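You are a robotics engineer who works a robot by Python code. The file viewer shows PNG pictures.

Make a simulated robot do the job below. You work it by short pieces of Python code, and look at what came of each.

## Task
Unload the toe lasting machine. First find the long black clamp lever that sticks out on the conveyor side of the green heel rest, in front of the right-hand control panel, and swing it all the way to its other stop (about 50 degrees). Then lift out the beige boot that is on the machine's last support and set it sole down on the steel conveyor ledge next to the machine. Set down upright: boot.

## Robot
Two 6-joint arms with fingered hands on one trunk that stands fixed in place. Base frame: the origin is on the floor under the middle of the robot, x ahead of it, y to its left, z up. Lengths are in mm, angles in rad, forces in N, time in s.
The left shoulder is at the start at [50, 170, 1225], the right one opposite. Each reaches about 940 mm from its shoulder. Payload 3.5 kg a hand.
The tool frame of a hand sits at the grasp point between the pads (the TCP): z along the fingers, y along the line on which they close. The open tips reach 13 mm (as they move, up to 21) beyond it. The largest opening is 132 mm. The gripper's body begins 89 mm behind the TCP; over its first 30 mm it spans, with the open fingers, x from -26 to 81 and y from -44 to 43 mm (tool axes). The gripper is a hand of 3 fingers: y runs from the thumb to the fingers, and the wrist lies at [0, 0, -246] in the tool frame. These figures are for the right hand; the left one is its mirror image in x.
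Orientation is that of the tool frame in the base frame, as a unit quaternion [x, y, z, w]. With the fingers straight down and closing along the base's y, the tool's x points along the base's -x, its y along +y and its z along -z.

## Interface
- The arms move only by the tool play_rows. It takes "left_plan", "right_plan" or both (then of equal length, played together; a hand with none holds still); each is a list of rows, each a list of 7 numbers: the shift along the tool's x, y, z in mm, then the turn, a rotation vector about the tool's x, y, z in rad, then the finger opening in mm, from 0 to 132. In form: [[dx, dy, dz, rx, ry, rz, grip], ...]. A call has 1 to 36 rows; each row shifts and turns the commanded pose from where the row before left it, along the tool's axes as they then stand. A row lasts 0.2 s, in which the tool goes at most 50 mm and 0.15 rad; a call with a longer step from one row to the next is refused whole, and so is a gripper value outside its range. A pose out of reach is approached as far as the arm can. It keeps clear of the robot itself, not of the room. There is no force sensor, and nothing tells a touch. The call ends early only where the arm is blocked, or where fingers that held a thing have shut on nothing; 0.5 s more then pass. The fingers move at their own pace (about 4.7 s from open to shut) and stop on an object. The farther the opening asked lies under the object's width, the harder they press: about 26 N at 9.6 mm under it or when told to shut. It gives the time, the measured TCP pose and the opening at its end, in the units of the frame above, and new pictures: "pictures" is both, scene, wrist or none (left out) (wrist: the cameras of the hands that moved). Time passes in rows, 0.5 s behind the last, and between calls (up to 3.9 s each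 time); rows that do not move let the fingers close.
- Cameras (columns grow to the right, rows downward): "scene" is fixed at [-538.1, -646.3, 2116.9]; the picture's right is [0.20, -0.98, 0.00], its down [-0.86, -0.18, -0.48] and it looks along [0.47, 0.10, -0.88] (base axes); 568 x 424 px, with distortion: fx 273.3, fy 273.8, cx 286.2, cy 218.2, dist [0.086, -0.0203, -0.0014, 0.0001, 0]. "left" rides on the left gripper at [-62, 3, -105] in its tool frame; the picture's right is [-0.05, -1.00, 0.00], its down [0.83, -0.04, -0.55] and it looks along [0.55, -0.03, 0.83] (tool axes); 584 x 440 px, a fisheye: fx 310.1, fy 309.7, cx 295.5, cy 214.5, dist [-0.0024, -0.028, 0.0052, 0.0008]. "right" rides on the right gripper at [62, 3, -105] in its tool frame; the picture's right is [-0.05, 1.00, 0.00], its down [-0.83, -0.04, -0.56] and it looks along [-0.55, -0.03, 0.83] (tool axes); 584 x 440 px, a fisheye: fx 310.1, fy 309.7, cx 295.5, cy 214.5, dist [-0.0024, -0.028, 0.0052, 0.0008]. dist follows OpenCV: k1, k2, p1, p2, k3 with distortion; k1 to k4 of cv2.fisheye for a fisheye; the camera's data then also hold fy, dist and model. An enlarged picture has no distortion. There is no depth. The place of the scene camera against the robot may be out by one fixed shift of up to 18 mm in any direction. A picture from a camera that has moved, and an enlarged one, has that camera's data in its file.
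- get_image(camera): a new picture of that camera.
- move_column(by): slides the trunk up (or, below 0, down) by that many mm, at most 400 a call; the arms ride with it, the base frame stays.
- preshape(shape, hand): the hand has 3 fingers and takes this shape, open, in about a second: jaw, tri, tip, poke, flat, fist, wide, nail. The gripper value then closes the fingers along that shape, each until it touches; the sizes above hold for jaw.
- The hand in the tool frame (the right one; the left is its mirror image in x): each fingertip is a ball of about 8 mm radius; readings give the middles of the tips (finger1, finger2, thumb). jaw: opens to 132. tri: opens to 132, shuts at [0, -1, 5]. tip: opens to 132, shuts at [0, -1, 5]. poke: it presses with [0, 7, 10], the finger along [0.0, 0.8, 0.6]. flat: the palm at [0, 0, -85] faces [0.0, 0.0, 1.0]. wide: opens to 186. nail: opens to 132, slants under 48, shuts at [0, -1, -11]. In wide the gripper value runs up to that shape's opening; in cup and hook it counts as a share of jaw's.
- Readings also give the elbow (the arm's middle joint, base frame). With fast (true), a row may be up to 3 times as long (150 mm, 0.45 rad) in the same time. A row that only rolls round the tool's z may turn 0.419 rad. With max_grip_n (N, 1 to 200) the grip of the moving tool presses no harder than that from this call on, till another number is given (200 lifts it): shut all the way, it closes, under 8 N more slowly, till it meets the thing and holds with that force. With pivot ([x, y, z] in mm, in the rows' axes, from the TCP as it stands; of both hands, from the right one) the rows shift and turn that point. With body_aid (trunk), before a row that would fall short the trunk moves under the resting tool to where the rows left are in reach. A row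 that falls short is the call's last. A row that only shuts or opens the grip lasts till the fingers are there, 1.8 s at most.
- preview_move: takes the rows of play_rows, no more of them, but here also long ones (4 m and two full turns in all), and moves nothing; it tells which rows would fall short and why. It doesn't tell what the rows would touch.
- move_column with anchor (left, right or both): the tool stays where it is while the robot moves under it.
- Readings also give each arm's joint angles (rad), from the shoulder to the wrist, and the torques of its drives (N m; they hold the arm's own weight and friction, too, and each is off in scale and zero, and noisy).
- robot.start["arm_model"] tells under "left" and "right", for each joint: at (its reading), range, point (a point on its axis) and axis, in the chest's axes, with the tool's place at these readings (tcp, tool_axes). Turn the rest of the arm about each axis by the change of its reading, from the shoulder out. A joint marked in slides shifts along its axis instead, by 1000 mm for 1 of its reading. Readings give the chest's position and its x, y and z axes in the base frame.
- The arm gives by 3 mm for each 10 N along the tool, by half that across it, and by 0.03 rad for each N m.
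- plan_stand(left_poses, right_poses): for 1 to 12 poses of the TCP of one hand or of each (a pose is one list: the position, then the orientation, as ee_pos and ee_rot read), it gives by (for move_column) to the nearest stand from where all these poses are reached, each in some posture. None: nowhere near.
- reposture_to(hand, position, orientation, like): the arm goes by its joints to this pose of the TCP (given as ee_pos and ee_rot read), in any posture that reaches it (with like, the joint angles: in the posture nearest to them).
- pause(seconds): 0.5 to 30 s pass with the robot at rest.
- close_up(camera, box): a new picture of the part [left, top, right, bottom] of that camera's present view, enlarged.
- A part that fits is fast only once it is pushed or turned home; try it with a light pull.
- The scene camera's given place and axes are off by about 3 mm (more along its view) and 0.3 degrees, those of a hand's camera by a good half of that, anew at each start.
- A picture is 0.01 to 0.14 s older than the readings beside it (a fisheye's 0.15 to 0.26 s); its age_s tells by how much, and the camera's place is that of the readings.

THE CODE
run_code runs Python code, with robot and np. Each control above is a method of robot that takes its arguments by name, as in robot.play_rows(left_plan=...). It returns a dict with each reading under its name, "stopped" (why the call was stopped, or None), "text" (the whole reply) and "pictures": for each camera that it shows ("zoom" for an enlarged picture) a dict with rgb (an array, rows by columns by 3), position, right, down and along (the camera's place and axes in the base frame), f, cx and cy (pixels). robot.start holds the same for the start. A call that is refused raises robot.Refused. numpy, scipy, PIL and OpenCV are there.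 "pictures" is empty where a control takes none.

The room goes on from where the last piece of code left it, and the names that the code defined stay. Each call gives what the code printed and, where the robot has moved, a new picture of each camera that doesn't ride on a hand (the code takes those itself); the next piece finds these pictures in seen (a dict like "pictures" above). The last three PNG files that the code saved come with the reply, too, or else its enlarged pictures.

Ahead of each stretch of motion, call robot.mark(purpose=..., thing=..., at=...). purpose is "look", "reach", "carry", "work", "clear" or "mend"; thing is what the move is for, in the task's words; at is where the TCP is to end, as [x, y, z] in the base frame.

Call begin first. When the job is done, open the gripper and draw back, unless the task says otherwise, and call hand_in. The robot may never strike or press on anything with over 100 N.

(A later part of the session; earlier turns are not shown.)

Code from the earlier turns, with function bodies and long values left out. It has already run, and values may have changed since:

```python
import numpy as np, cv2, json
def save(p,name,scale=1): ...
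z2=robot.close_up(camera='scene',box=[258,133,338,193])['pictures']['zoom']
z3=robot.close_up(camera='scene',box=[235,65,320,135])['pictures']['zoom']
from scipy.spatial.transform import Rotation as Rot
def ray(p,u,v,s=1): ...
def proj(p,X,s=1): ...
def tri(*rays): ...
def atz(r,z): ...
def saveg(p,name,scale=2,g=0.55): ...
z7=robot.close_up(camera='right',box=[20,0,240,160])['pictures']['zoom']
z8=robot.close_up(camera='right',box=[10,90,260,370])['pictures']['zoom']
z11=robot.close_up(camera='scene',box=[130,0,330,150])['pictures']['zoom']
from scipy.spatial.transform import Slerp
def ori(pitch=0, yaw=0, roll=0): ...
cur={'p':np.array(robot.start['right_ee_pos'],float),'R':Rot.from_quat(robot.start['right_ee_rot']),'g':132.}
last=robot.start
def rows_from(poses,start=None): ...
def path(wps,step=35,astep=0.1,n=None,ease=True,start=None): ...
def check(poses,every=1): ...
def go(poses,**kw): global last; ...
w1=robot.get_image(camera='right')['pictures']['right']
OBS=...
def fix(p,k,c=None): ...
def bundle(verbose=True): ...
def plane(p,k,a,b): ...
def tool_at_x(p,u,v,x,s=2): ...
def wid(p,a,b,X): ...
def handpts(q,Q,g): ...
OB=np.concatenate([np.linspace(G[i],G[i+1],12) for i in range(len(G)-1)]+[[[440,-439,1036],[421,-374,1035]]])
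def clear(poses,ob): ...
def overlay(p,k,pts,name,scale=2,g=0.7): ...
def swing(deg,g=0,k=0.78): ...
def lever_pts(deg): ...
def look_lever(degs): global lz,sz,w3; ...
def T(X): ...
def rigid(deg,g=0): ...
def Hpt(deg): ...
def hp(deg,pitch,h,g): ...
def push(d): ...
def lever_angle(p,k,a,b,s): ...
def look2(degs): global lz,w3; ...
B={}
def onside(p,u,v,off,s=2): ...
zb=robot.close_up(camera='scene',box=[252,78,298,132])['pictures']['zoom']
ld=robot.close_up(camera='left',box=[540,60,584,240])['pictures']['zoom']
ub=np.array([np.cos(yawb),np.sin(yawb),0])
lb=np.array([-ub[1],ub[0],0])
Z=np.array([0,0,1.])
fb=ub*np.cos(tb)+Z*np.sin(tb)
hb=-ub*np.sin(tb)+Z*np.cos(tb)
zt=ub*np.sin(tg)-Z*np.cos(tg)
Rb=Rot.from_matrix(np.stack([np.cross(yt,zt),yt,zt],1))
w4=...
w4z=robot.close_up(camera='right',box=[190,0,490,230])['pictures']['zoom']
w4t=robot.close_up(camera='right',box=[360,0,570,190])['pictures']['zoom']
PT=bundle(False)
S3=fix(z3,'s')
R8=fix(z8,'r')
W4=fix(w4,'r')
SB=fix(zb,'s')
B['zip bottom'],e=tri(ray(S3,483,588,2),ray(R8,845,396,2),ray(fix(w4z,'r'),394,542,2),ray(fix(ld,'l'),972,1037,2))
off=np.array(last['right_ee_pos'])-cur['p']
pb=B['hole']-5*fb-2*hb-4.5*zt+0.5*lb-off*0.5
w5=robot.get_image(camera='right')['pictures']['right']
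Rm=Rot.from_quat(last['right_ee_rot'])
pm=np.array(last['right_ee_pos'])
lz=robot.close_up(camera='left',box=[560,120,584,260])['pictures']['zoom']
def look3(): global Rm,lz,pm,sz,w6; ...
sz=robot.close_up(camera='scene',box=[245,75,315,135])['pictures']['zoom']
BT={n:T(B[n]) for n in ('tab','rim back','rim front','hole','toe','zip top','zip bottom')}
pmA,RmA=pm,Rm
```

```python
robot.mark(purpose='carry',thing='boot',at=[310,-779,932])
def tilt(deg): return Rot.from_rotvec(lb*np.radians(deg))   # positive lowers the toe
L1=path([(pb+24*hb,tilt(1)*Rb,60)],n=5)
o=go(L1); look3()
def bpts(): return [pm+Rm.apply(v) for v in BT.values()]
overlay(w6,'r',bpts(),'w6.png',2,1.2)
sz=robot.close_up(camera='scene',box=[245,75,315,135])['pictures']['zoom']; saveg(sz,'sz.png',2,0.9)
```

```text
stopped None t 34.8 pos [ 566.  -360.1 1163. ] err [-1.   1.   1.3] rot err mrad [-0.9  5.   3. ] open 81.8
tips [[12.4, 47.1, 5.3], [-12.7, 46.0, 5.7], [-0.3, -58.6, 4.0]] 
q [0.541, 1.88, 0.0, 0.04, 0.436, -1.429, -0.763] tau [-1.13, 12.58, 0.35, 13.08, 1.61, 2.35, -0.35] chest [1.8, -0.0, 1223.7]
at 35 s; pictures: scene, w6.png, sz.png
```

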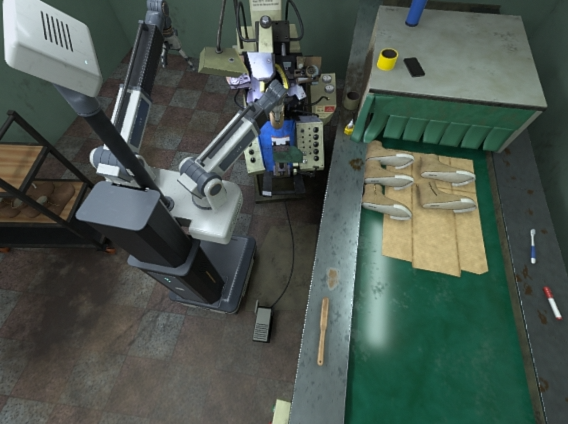

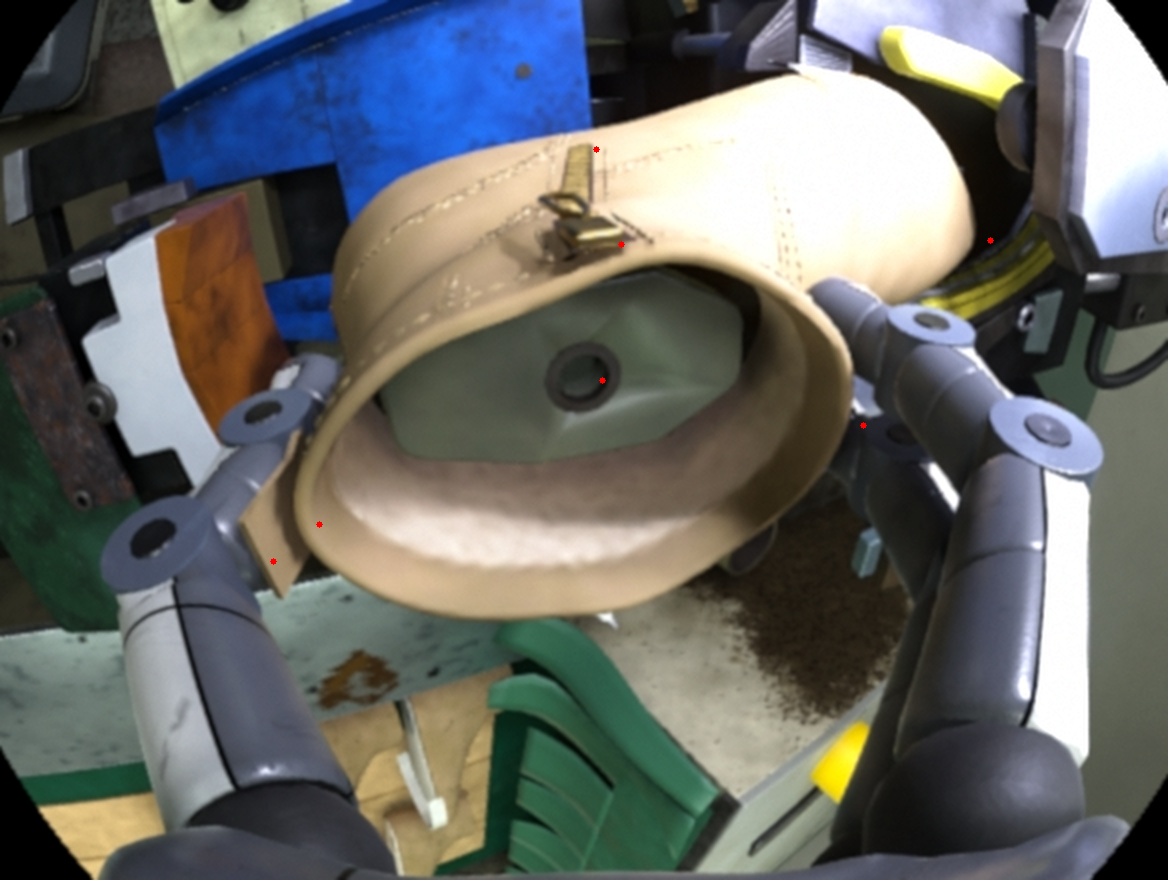

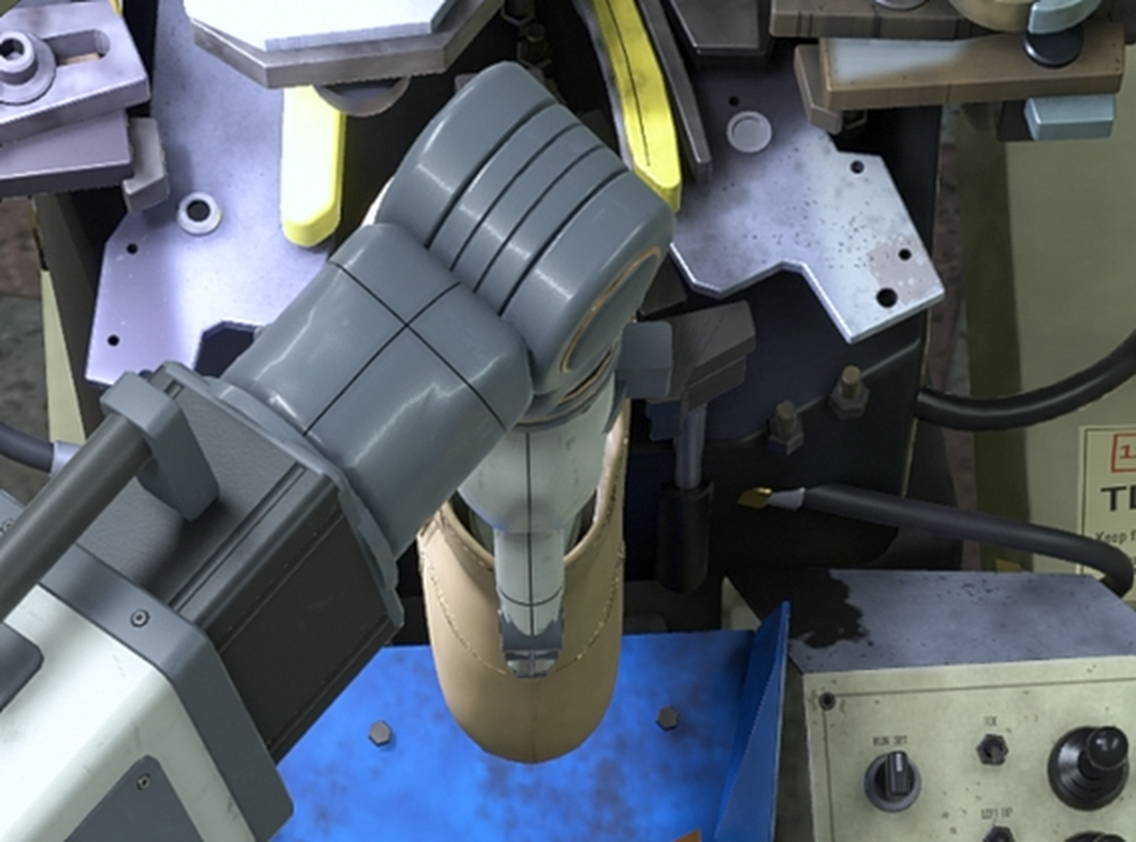

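```python
secs=[(-55,8,-8,-40),(-30,30,-30,-40),(0,33,-33,-40),(40,36,-35,-20),(80,44,-38,-40),(115,56,-42,-58),(140,53,-40,-66),(165,43,-34,-70),(190,22,-22,-76),(207,0,-10,-88)]
bm=[]
for f,l1_,l2_,top in secs:
    bot=-120 if f>110 else -109
    for l in np.linspace(l1_,l2_,5): bm.append([f,l,bot])
    for th in np.linspace(0,np.pi,9): bm.append([f,(l1_+l2_)/2+(l1_-l2_)/2*np.cos(th),-100+(top+100)*np.sin(th)**0.7 if np.sin(th)>0 else -100])
bm=np.array(bm); BM=RmA.inv().apply(B['hole']+bm@np.stack([fb,lb,hb])-pmA)
PAD=np.concatenate([np.linspace([721,-233,1182],[733,-297,1188],10),np.linspace([733,-297,1188],[752,-312,1196],5),np.linspace([752,-312,1196],[840,-285,1225],8),[[763+19*np.cos(t),-258+19*np.sin(t),1161] for t in np.linspace(0,6.28,16)]])
HR=np.concatenate([OB,np.linspace([510,-436,1052],[487,-347,1050],10),np.linspace([535,-430,1042],[512,-340,1040],10)])
def bclear(poses,ob): return [int(np.linalg.norm((q+Q.apply(BM))[:,None]-ob[None],axis=2).min()) for q,Q,g in poses]
def yawR(d): return Rot.from_euler('z',d,degrees=True)
Rlev=yawR(-14.6)*tilt(22)*Rb
C=path([(pb-38*ub+55*Z-3*lb,tilt(9)*Rb,60),(pb-82*ub+84*Z-22*lb,tilt(17)*Rb,60),([445,-540,1218],yawR(-6)*tilt(22)*Rb,60),([365,-735,1120],yawR(-13)*tilt(22)*Rb,60),([335,-782,1020],Rlev,60),([335,-782,975],Rlev,60)],step=26,astep=0.05)
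print(len(C)); check(C,3); print(bclear(C,PAD)); print(bclear(C,HR)); print(clear(C,OB))
t=robot.preview_move(right_plan=rows_from(C))['text']; print(t)
if t.startswith('every row') and min(bclear(C,PAD))>8 and min(bclear(C,HR))>15:
    robot.mark(purpose='carry',thing='boot',at=[335,-782,933])
    o=go(C); look3()
    overlay(w6,'r',bpts(),'w6.png',2,1.2)
    sz=robot.close_up(camera='scene',box=[310,135,400,215])['pictures']['zoom']; saveg(sz,'sz.png',2,0.9)
    lz=robot.close_up(camera='left',box=[560,190,584,270])['pictures']['zoom']; saveg(lz,'lz.png',1.5,1)
```

```text
34
[ 563.6 -361.5 1166.9] wrist [ 427.8 -396.8 1368.9] r 465 pitch 18 yaw -31 wp 1.45 g 60
[ 548.1 -367.3 1186.4] wrist [ 428.7 -398.4 1399.2] r 477 pitch 22 yaw -31 wp 1.56 g 60
[ 521.5 -382.8 1212.8] wrist [ 424.6 -408.  1437.4] r 493 pitch 26 yaw -32 wp 1.72 g 60
[ 490.5 -419.4 1223.4] wrist [ 412.3 -438.3 1455.8] r 508 pitch 27 yaw -36 wp 1.82 g 60
[ 463.6 -488.3 1221. ] wrist [ 394.1 -501.6 1456.6] r 532 pitch 26 yaw -44 wp 1.84 g 60
[ 436.7 -560.5 1215.4] wrist [ 373.7 -569.2 1453. ] r 563 pitch 24 yaw -51 wp 1.84 g 60
[ 409.3 -631.4 1192.3] wrist [ 345.9 -637.7 1429.9] r 591 pitch 20 yaw -58 wp 1.80 g 60
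[ 383.8 -695.2 1155.1] wrist [ 320.3 -699.  1392.8] r 618 pitch 16 yaw -63 wp 1.74 g 60
[ 362.3 -739.8 1114.4] wrist [ 298.6 -741.5 1352. ] r 637 pitch 12 yaw -66 wp 1.67 g 60
[ 341.8 -772.  1062.5] wrist [ 278.2 -772.7 1300.2] r 649 pitch 7 yaw -69 wp 1.60 g 60
[ 335.  -782.  1013.2] wrist [ 271.3 -782.  1250.9] r 652 pitch 2 yaw -70 wp 1.52 g 60
[ 335. -782.  975.] wrist [ 271.3 -782.  1212.6] r 651 pitch -1 yaw -70 wp 1.47 g 60
[16, 15, 18, 22, 27, 28, 34, 47, 65, 84, 107, 134, 163, 192, 220, 246, 273, 301, 329, 356, 383, 408, 432, 453, 472, 492, 511, 529, 544, 555, 563, 569, 576, 582]
[36, 31, 27, 26, 32, 33, 43, 55, 59, 60, 61, 62, 60, 67, 70, 79, 85, 87, 95, 106, 117, 128, 142, 155, 166, 178, 190, 201, 209, 216, 220, 225, 230, 234]
[96, 101, 106, 112, 119, 127, 139, 149, 154, 156, 159, 164, 170, 176, 179, 182, 186, 192, 193, 196, 200, 206, 212, 218, 222, 226, 229, 232, 230, 223, 216, 210, 204, 200]
every row is in reach
right fingertips at the last pose, as now bent (base frame): [[382.0, -770.0, 982.0], [381.0, -794.0, 982.0], [279.0, -782.0, 956.0]]
stopped None t 42.7 pos [ 335.1 -781.9  976.7] err [0.1 0.1 1.7] rot err mrad [ 2.4 -2.   3.2] open 82.2
tips [[12.4, 47.1, 5.3], [-12.0, 46.5, 6.4], [-0.3, -58.6, 4.0]] 
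q [1.227, 1.557, 0.0, 0.229, 0.251, -1.471, -1.244] tau [-1.79, 17.71, 0.37, 0.0, 1.09, 0.42, -0.3] chest [2.0, -2.2, 1223.8]
at 43 s; pictures: scene, w6.png, sz.png, lz.png
```

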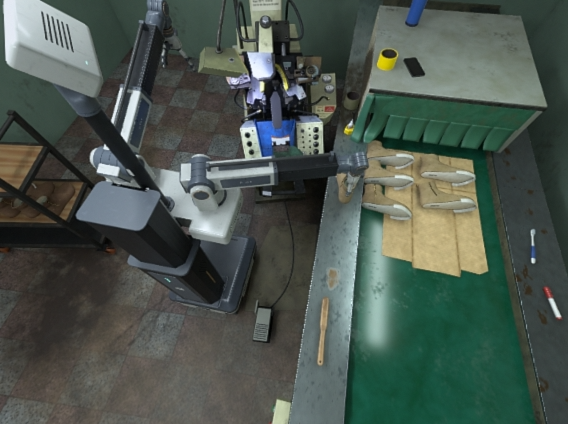

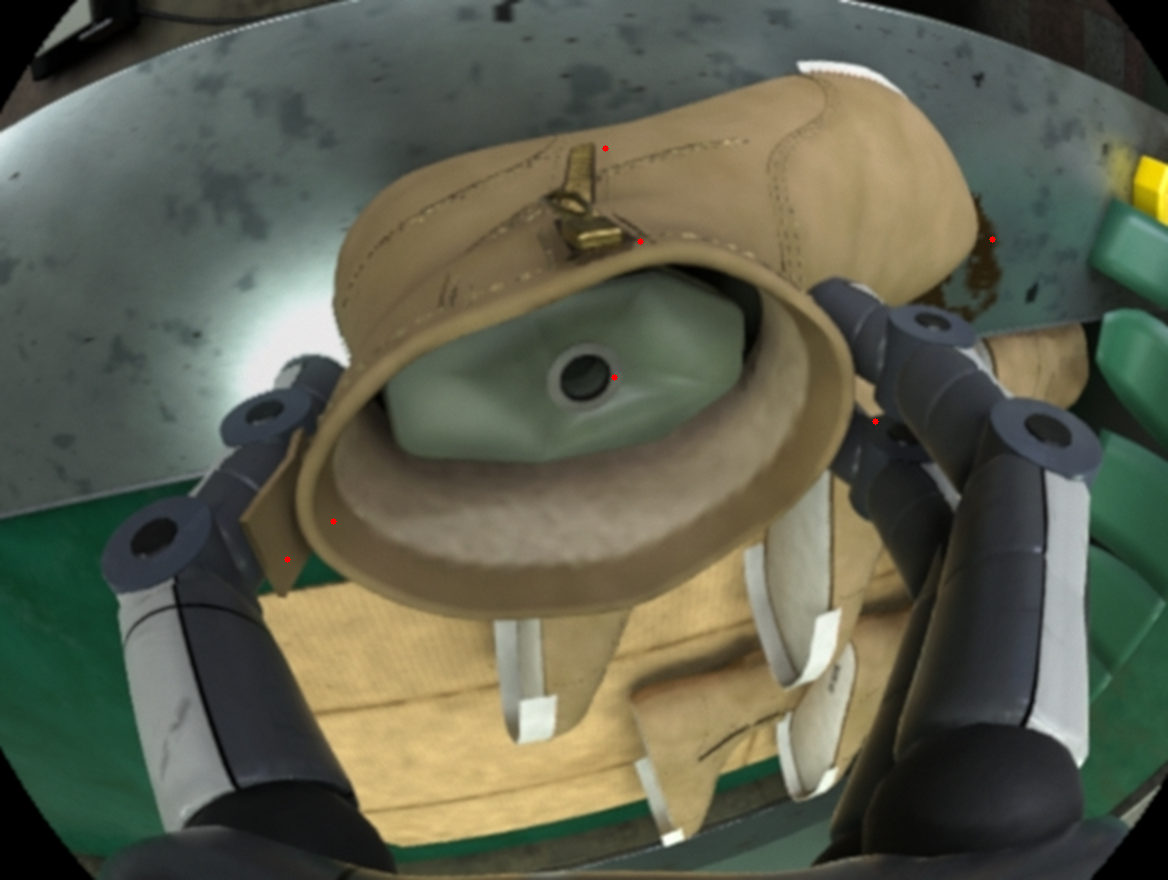

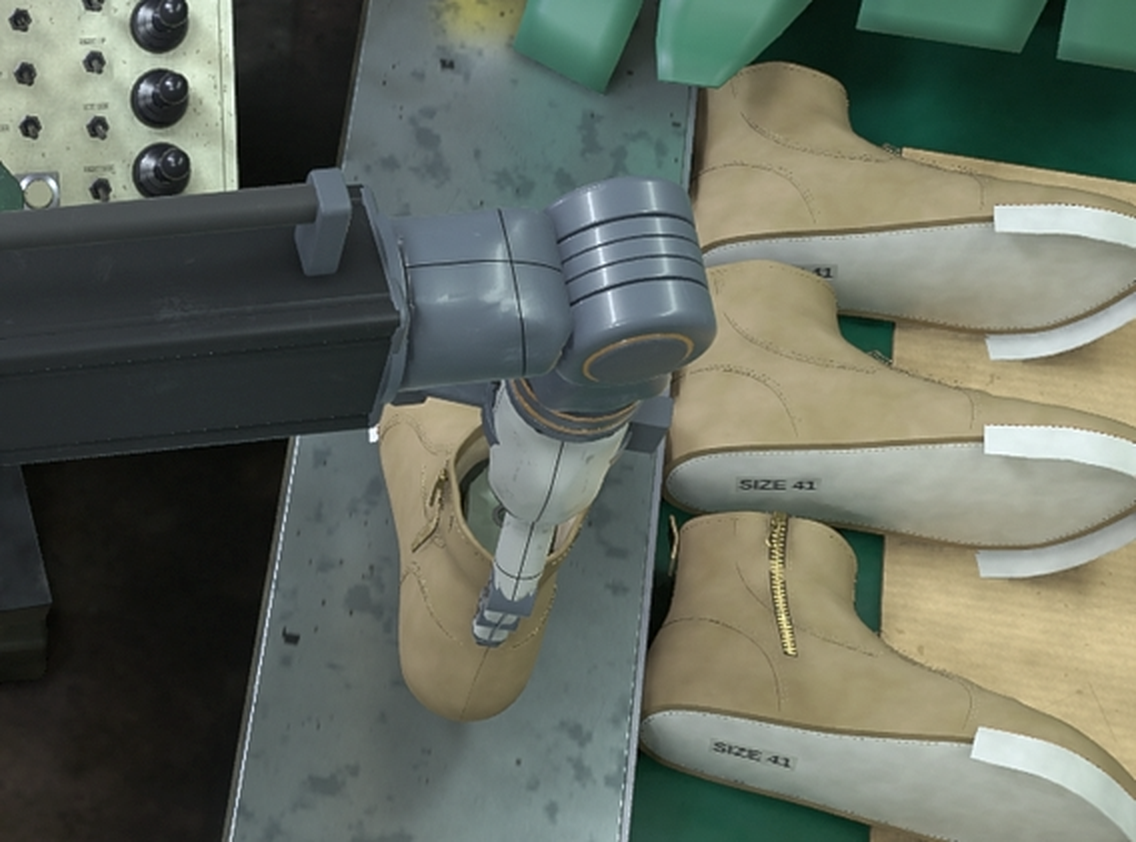

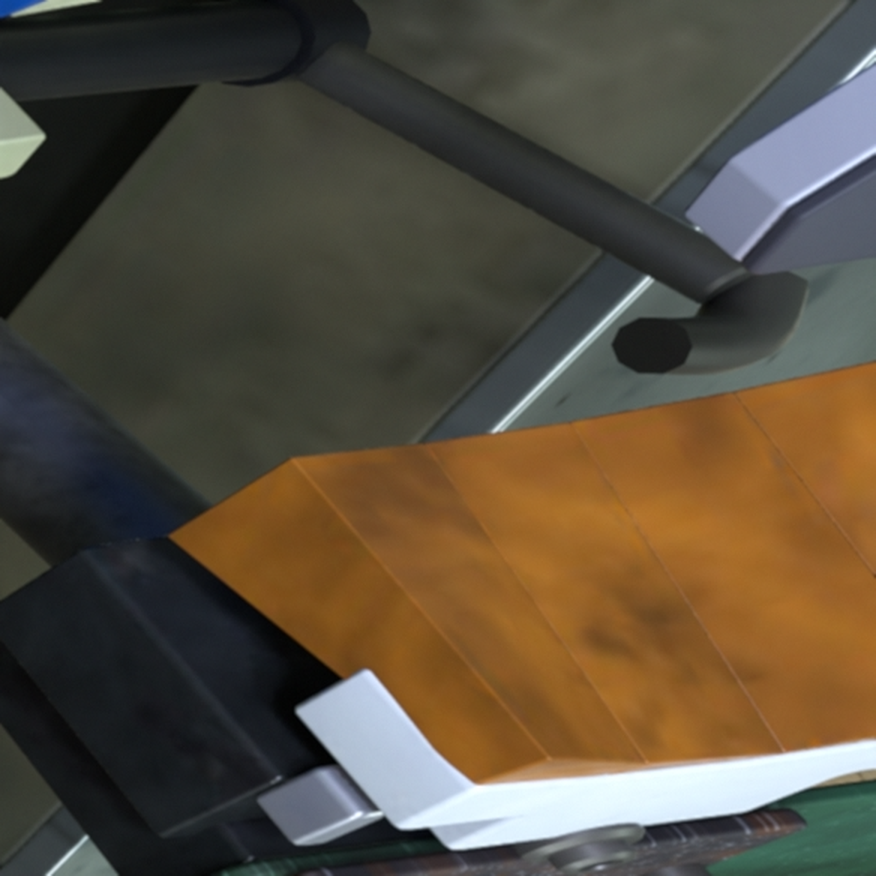

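```python
SZ=fix(sz,'s'); W6=fix(w6,'r')
print('ledge',tri(ray(SZ,290,636,2),ray(W6,503,10,2)),tri(ray(SZ,447,64,2),ray(W6,979,77,2)),tri(ray(SZ,290,636,2),ray(W6,503,10,2),ray(fix(w1,'r'),346,82,2)))
print('strip corner',tri(ray(SZ,369,441,2),ray(W6,797,62,2)),'zip bottom',tri(ray(SZ,414,550,2),ray(W6,583,145,2)),'hole',tri(ray(SZ,503,516,2),ray(W6,585,376,2)))
print({n:pm+Rm.apply(v) for n,v in BT.items()})
def bf(p,u,v,l,s=2):
    o,d=ray(p,u,v,s); X=o+d*(((B['hole']-o)@lb+l)/(d@lb))-B['hole']; return np.array([X@fb,l,X@hb])
LD=fix(ld,'l')
print('left cam sole line',[bf(LD,*a) for a in [(660,1030,10),(700,985,22),(780,935,28),(880,868,30),(975,800,32),(1160,755,36)]])
print('right cam',[bf(R8,*a) for a in [(835,265,20),(862,297,26),(905,393,32),(955,470,38),(1036,597,55),(1057,582,58)]])
X=tri(ray(SB,409,352,2),ray(fix(w4z,'r'),641,413,2),ray(R8,1057,582,2),ray(fix(w5,'r'),806,66,2)); print('strip bottom corner',X,np.stack([fb,lb,hb])@(X[0]-B['hole']))
X=tri(ray(fix(w4z,'r'),664,424,2),ray(R8,1036,597,2),ray(fix(w5,'r'),826,76,2)); print('strip top corner',X,np.stack([fb,lb,hb])@(X[0]-B['hole']))
X=tri(ray(LD,833,928,2),ray(R8,903,392,2),ray(fix(w5,'r'),590,134,2)); print('stitch end',X,np.stack([fb,lb,hb])@(X[0]-B['hole']))
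w6z=robot.close_up(camera='right',box=[340,0,520,150])['pictures']['zoom']; saveg(w6z,'w6z.png',1.5,1)
l2=robot.close_up(camera='left',box=[500,240,584,360])['pictures']['zoom']; saveg(l2,'l2.png',1.5,1)
s2=robot.close_up(camera='scene',box=[245,75,315,135])['pictures']['zoom']; saveg(s2,'s2.png',2,0.7)
```

```text
ledge (array([ 343.8, -695.7,  826.1]), [1.5, 1.5]) (array([ 975.2, -721.2,  556.1]), [53.5, 53.5]) (array([ 344.5, -695.3,  824.7]), [1.3, 1.9, 0.7])
strip corner (array([ 448.8, -718.5,  864. ]), [1.6, 1.6]) zip bottom (array([ 351.4, -745. ,  909.9]), [0.8, 0.8]) hole (array([ 332.3, -778.6,  976.3]), [1.7, 1.7])
{'tab': array([ 280.3, -783.2, 1008.8]), 'rim back': array([ 287.5, -782.4, 1002.8]), 'rim front': array([ 378.8, -782.1, 1005.3]), 'hole': array([ 339.8, -782.7,  974.1]), 'toe': array([ 548.2, -787.9,  888.3]), 'zip top': array([ 335.7, -747.2, 1003.2]), 'zip bottom': array([ 357.4, -747.1,  910. ])}
left cam sole line [array([ -53.7,   10. , -105.2]), array([ -26.7,   22. , -106.6]), array([   1.2,   28. , -105.7]), array([  28.7,   30. , -107.2]), array([  52.6,   32. , -109.2]), array([ 79.8,  36. , -97.5])]
right cam [array([ -39.9,   20. , -112.6]), array([ -25.1,   26. , -113.4]), array([  16.4,   32. , -109.7]), array([  51.9,   38. , -116.1]), array([ 113.3,   55. , -114.6]), array([ 112.9,   58. , -132.1])]
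strip bottom corner (array([ 711. , -258.9, 1076.6]), [3.4, 0.7, 3.6, 0.7]) [ 112.6   62.7 -116.8]
strip top corner (array([ 706.1, -263.5, 1089.1]), [0.5, 1.9, 1.4]) [ 112.1   59.5 -103. ]
stitch end (array([ 625.9, -306.9, 1057.6]), [0.5, 1.5, 2.1]) [ 18.3  37.7 -97.3]
at 43 s; pictures: w6z.png, l2.png, s2.png
```

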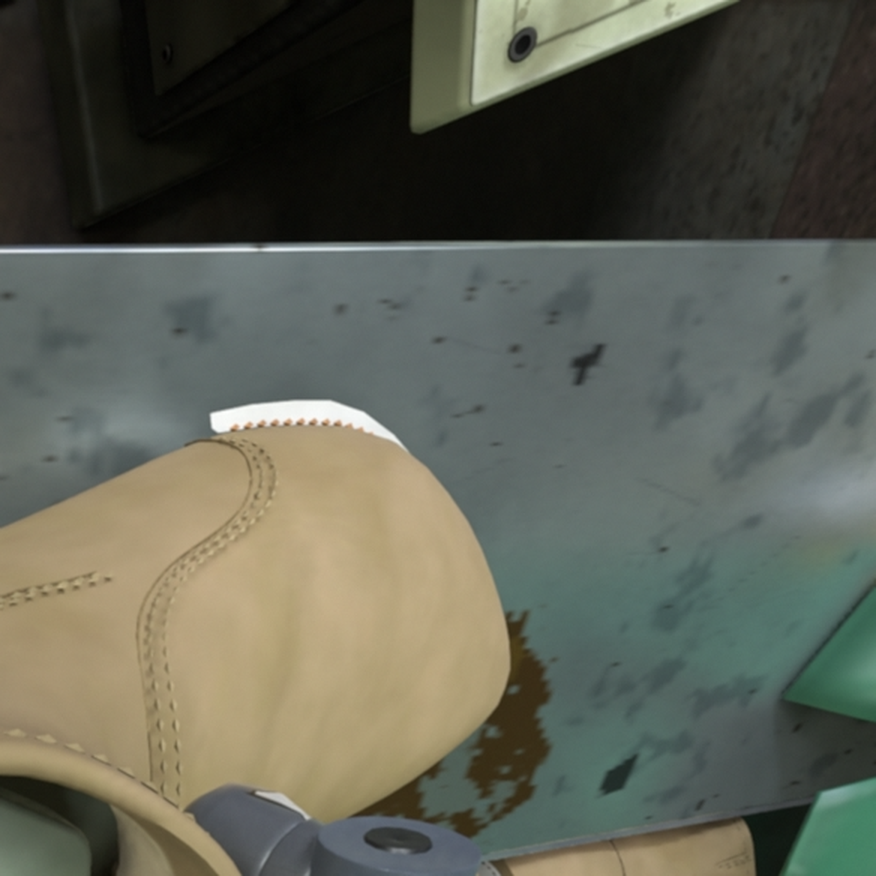

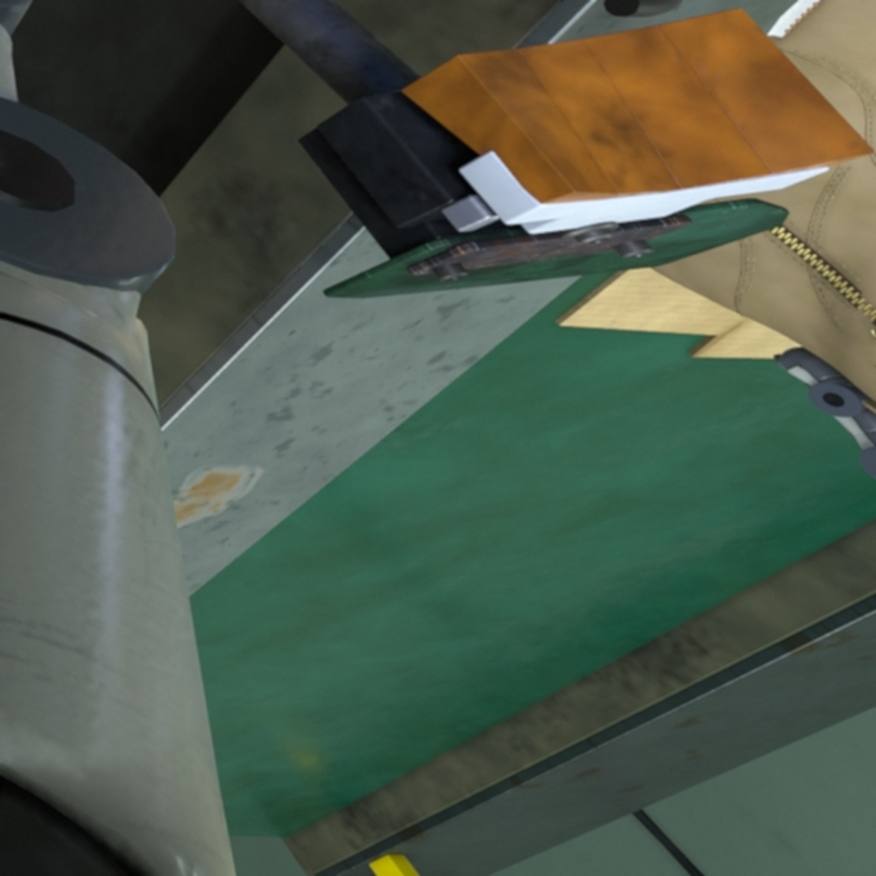

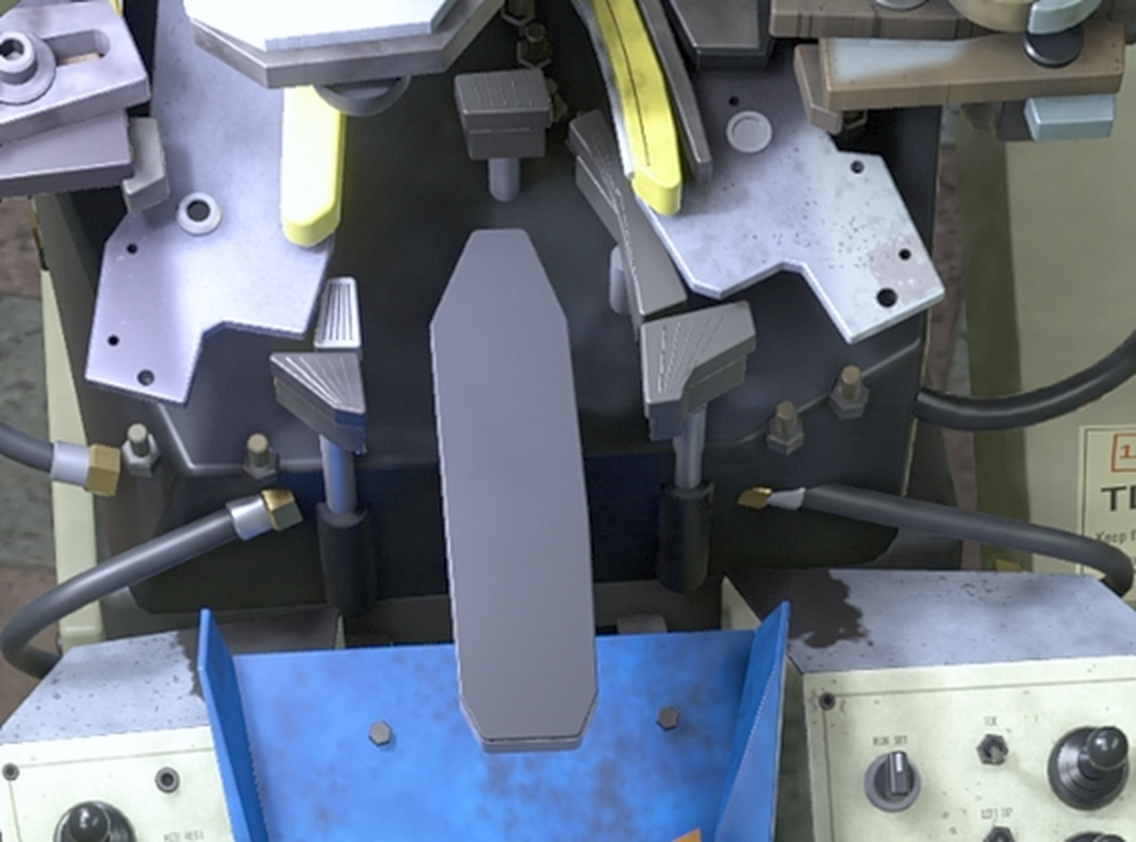

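```python
Rp=Rot.from_euler('y',1.0,degrees=True)*Rlev
w6B=w6
robot.mark(purpose='carry',thing='boot',at=[335,-782,931])
D=[([335,-782,z],Slerp([0,1],Rot.concatenate([Rlev,Rp]))(min(1,(975-z)/25)),60) for z in (970,962,953,945,939,935.5,933,931.5)]
o=go(D); look3()
overlay(w6,'r',[],'w6.png',2,1.2)
sz=robot.close_up(camera='scene',box=[320,165,375,215])['pictures']['zoom']; saveg(sz,'sz.png',2,0.9)
l2=robot.close_up(camera='left',box=[530,220,584,300])['pictures']['zoom']; saveg(l2,'l2.png',1.5,1)
```

```text
stopped None t 44.6 pos [ 334.9 -780.8  934.4] err [-0.1  1.2  2.9] rot err mrad [  2.5 -13.8   3.2] open 82.6
tips [[11.5, 48.6, 5.3], [-12.0, 46.5, 6.4], [-0.3, -58.1, 4.4]] 
q [1.223, 1.492, 0.0, 0.23, 0.248, -1.408, -1.258] tau [-1.84, 15.41, 0.29, -1.46, 0.76, 0.44, -0.34] chest [1.7, -2.0, 1223.9]
at 45 s; pictures: scene, w6.png, sz.png, l2.png
```

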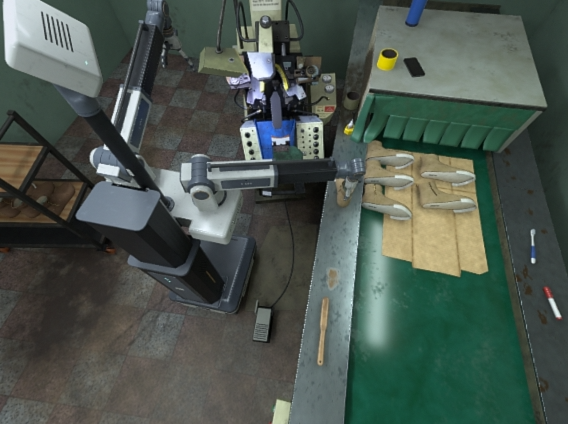

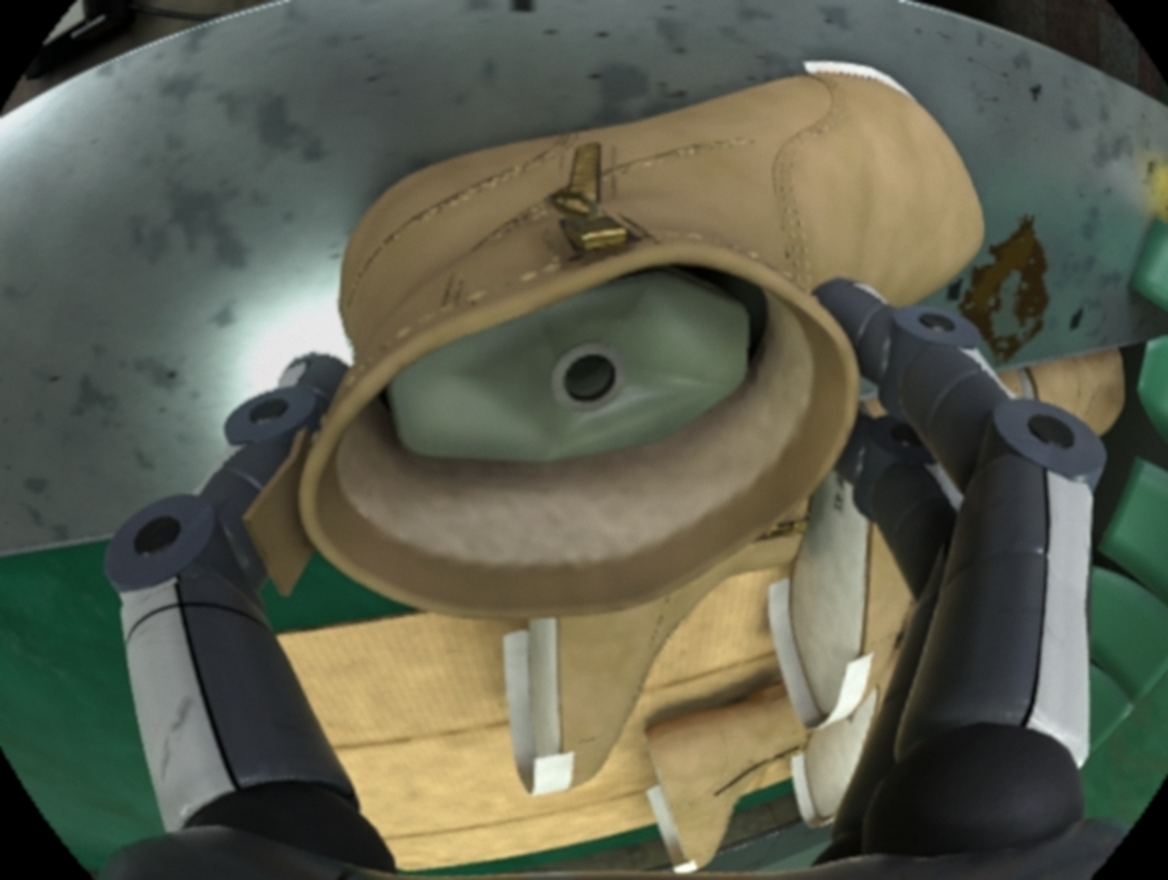

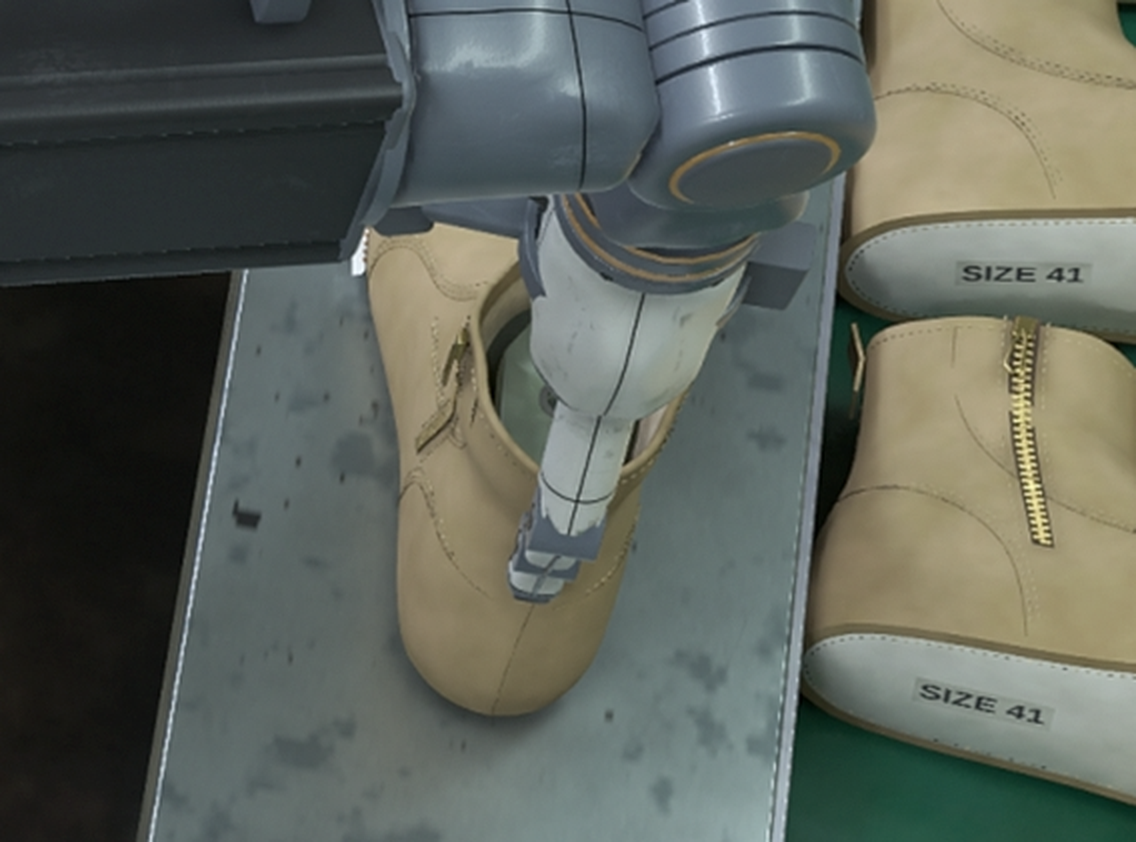

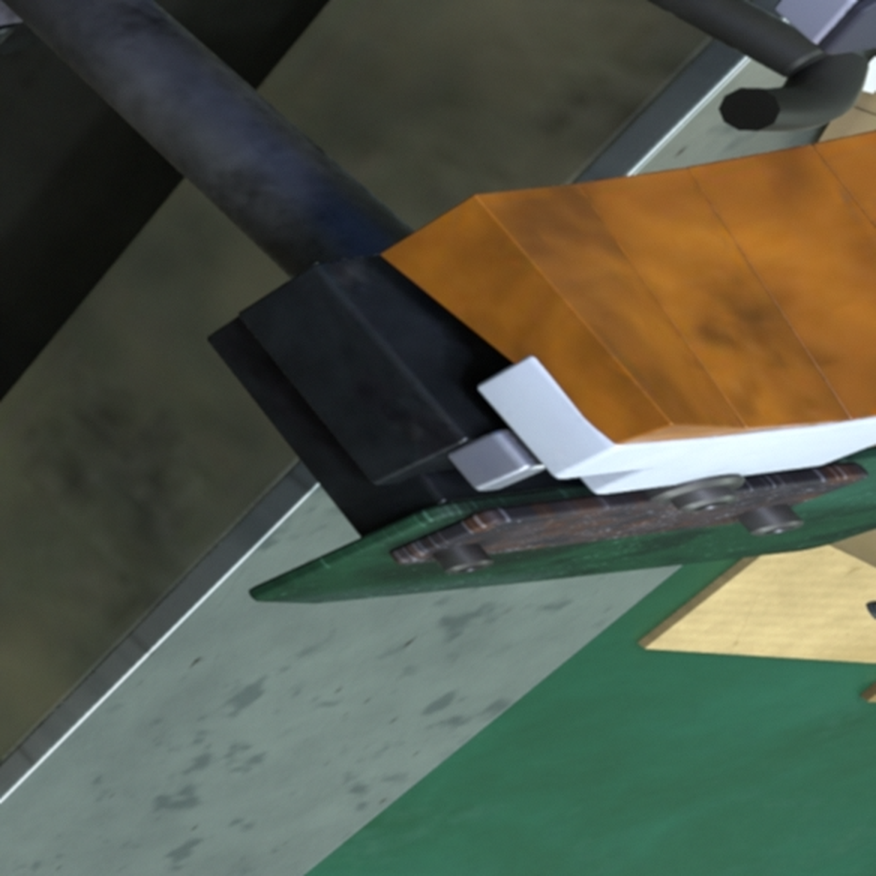

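```python
Rp2=Rot.from_euler('y',-0.8,degrees=True)*Rlev
o=go(path([([333,-782,928.5],Rp2,60)],n=3)); look3()
overlay(w6,'r',[],'w6.png',2,1.2)
sz=robot.close_up(camera='scene',box=[320,165,375,215])['pictures']['zoom']; saveg(sz,'sz.png',2,0.9)
```

```text
stopped None t 45.7 pos [ 332.7 -781.2  929.7] err [-0.3  0.8  1.2] rot err mrad [ 6.6 -9.4  3.8] open 82.6
tips [[11.5, 48.6, 5.3], [-12.0, 46.5, 6.4], [-0.3, -58.1, 4.4]] 
q [1.236, 1.484, 0.0, 0.23, 0.274, -1.398, -1.276] tau [-2.68, 16.86, 0.37, -2.31, 0.84, 0.2, -0.28] chest [1.9, -2.1, 1223.8]
at 46 s; pictures: scene, w6.png, sz.png
```

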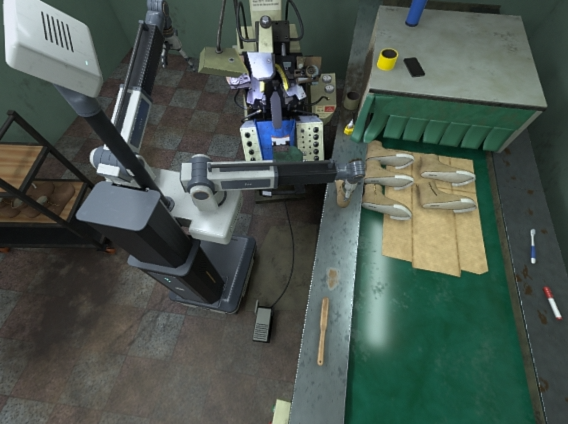

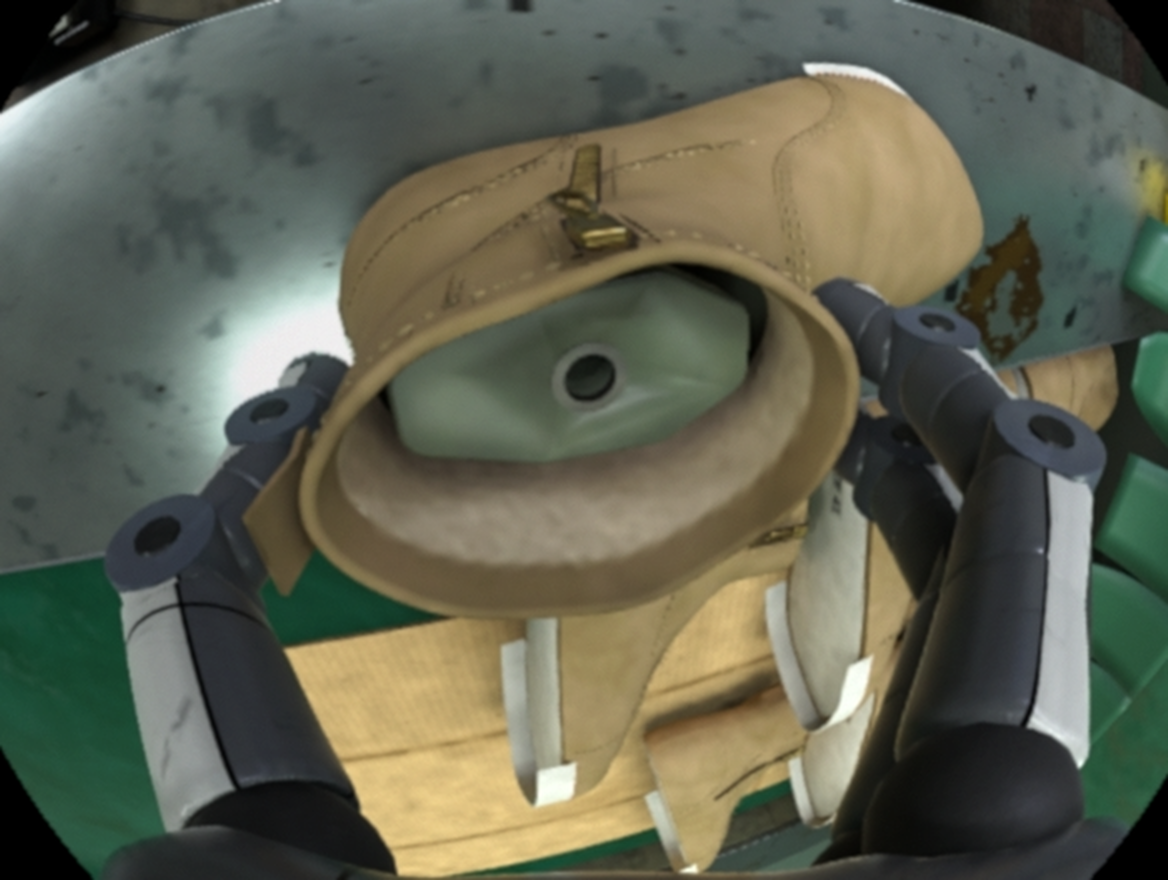

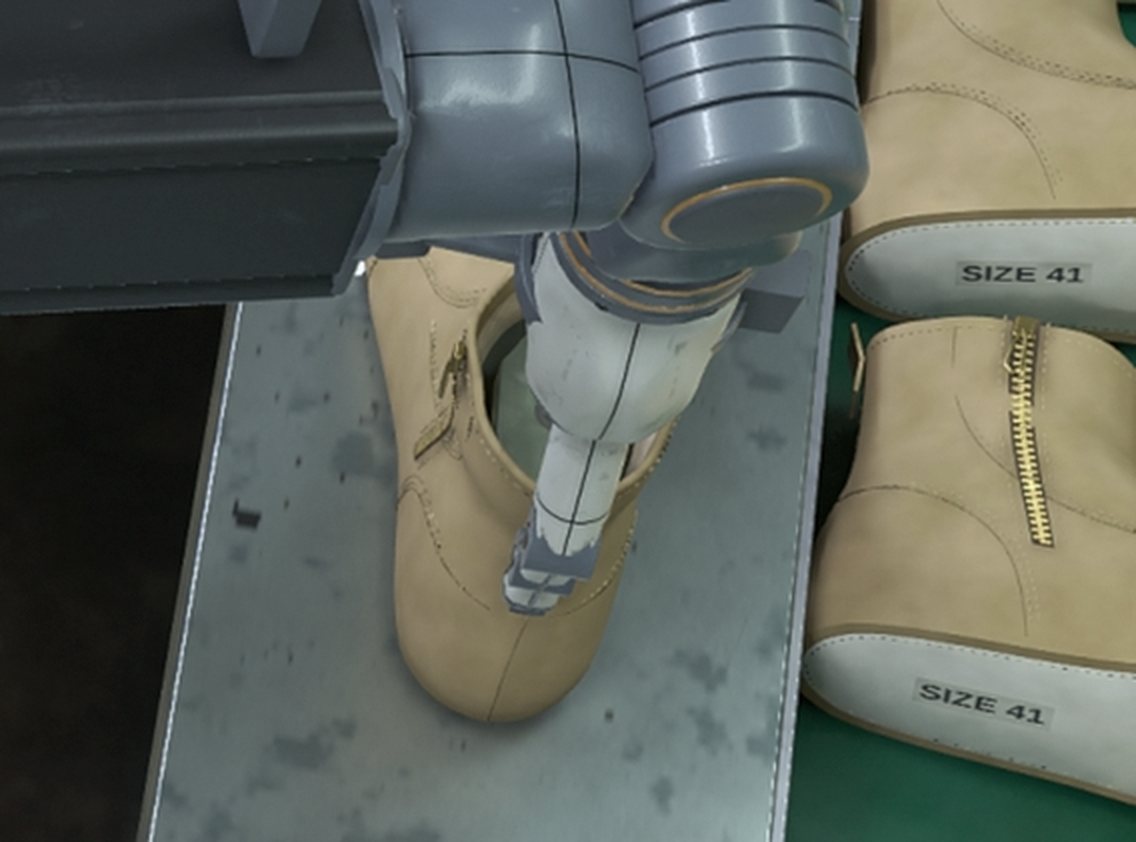

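```python
Rp3=Rot.from_euler('y',-1.8,degrees=True)*Rlev
o=go(path([([331.5,-782,925.5],Rp3,60)],n=2)); look3()
overlay(w6,'r',[],'w6.png',2,1.2)
sz=robot.close_up(camera='scene',box=[320,165,375,215])['pictures']['zoom']; saveg(sz,'sz.png',2,0.9)
```

```text
stopped None t 46.3 pos [ 332.7 -779.6  928. ] err [1.2 2.4 2.5] rot err mrad [1.  2.4 3. ] open 82.7
tips [[11.5, 48.6, 5.3], [-12.0, 46.5, 6.4], [-0.3, -58.1, 4.4]] 
q [1.239, 1.48, 0.0, 0.229, 0.281, -1.389, -1.281] tau [-1.67, 14.63, 0.36, -1.18, 0.73, 0.42, -0.36] chest [1.9, -1.9, 1223.9]
at 46 s; pictures: scene, w6.png, sz.png
```

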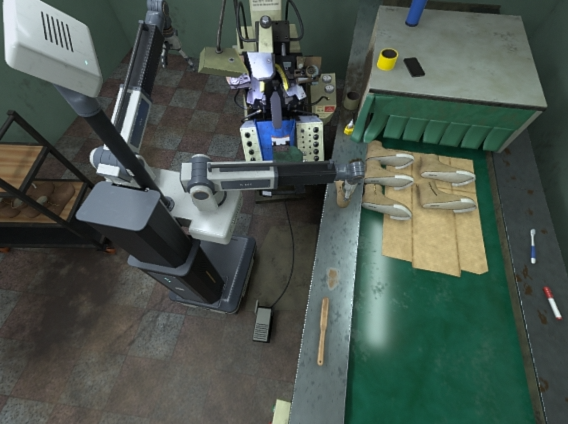

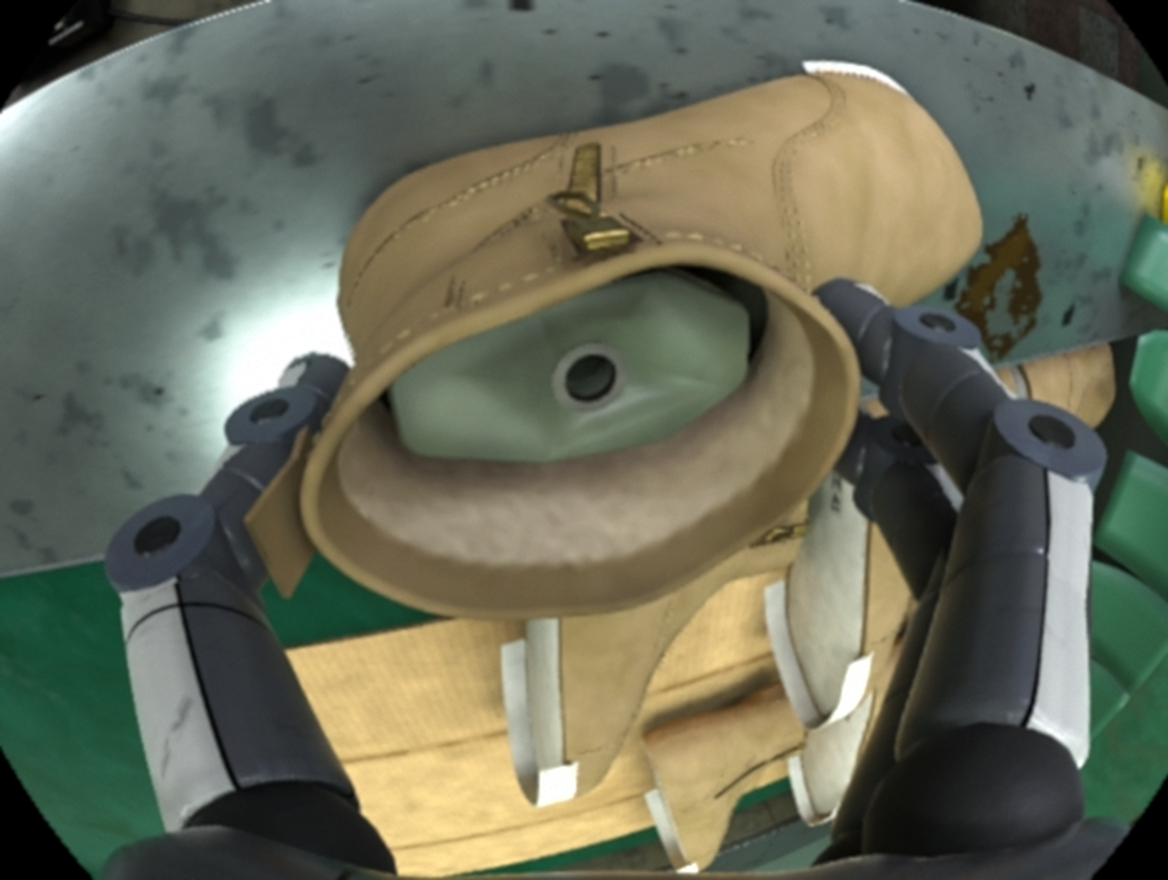

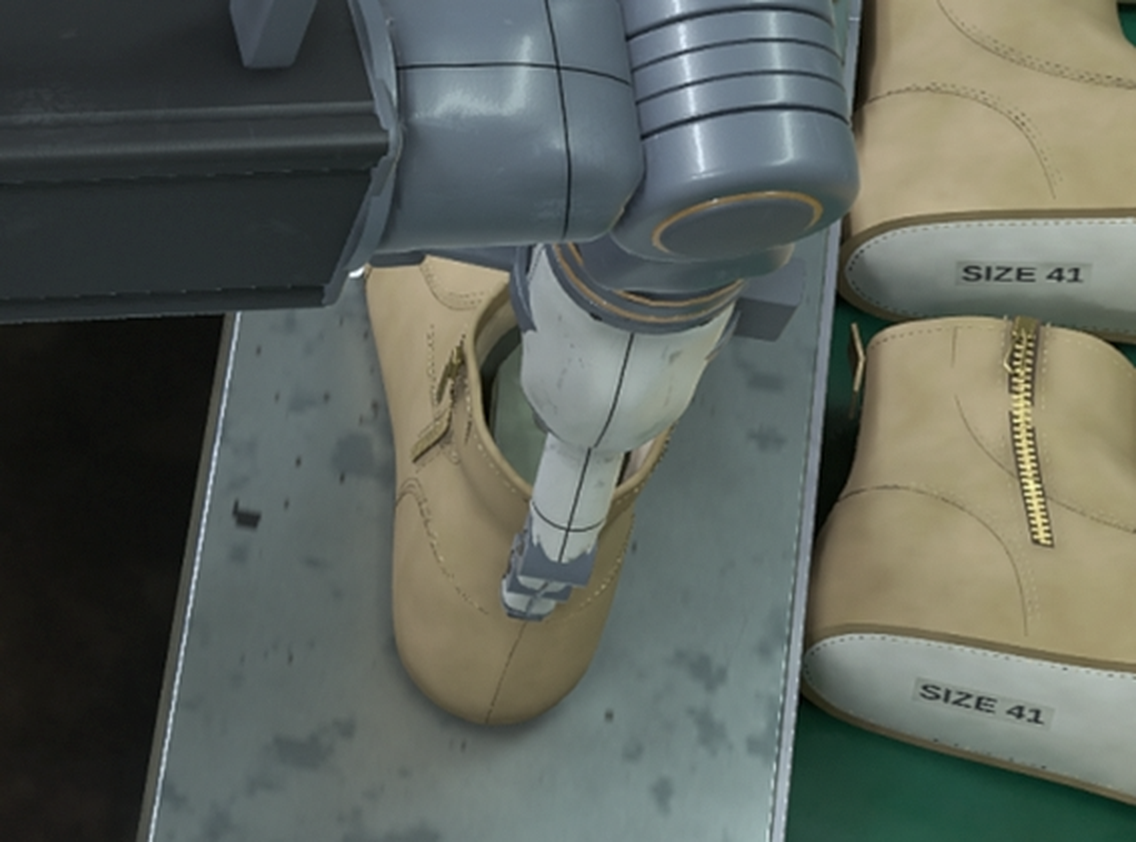

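```python
robot.mark(purpose='clear',thing='boot',at=[265,-740,1110])
o=go([(cur['p'],cur['R'],126)]); look3()
overlay(w6,'r',[],'w6.png',2,1.2)
sz=robot.close_up(camera='scene',box=[320,165,375,215])['pictures']['zoom']; saveg(sz,'sz.png',2,0.9)
```

```text
stopped None t 48.8 pos [ 331.7 -782.5  926.4] err [ 0.2 -0.5  0.9] rot err mrad [1.  2.4 3. ] open 125.9
tips [[12.2, 71.1, 5.7], [-12.3, 70.6, 4.2], [0.0, -71.1, 4.3]] 
q [1.239, 1.477, 0.0, 0.229, 0.281, -1.389, -1.281] tau [-1.77, 11.52, 0.41, -2.37, 0.12, 0.08, -0.33] chest [1.8, -0.6, 1224.1]
at 49 s; pictures: scene, w6.png, sz.png
```

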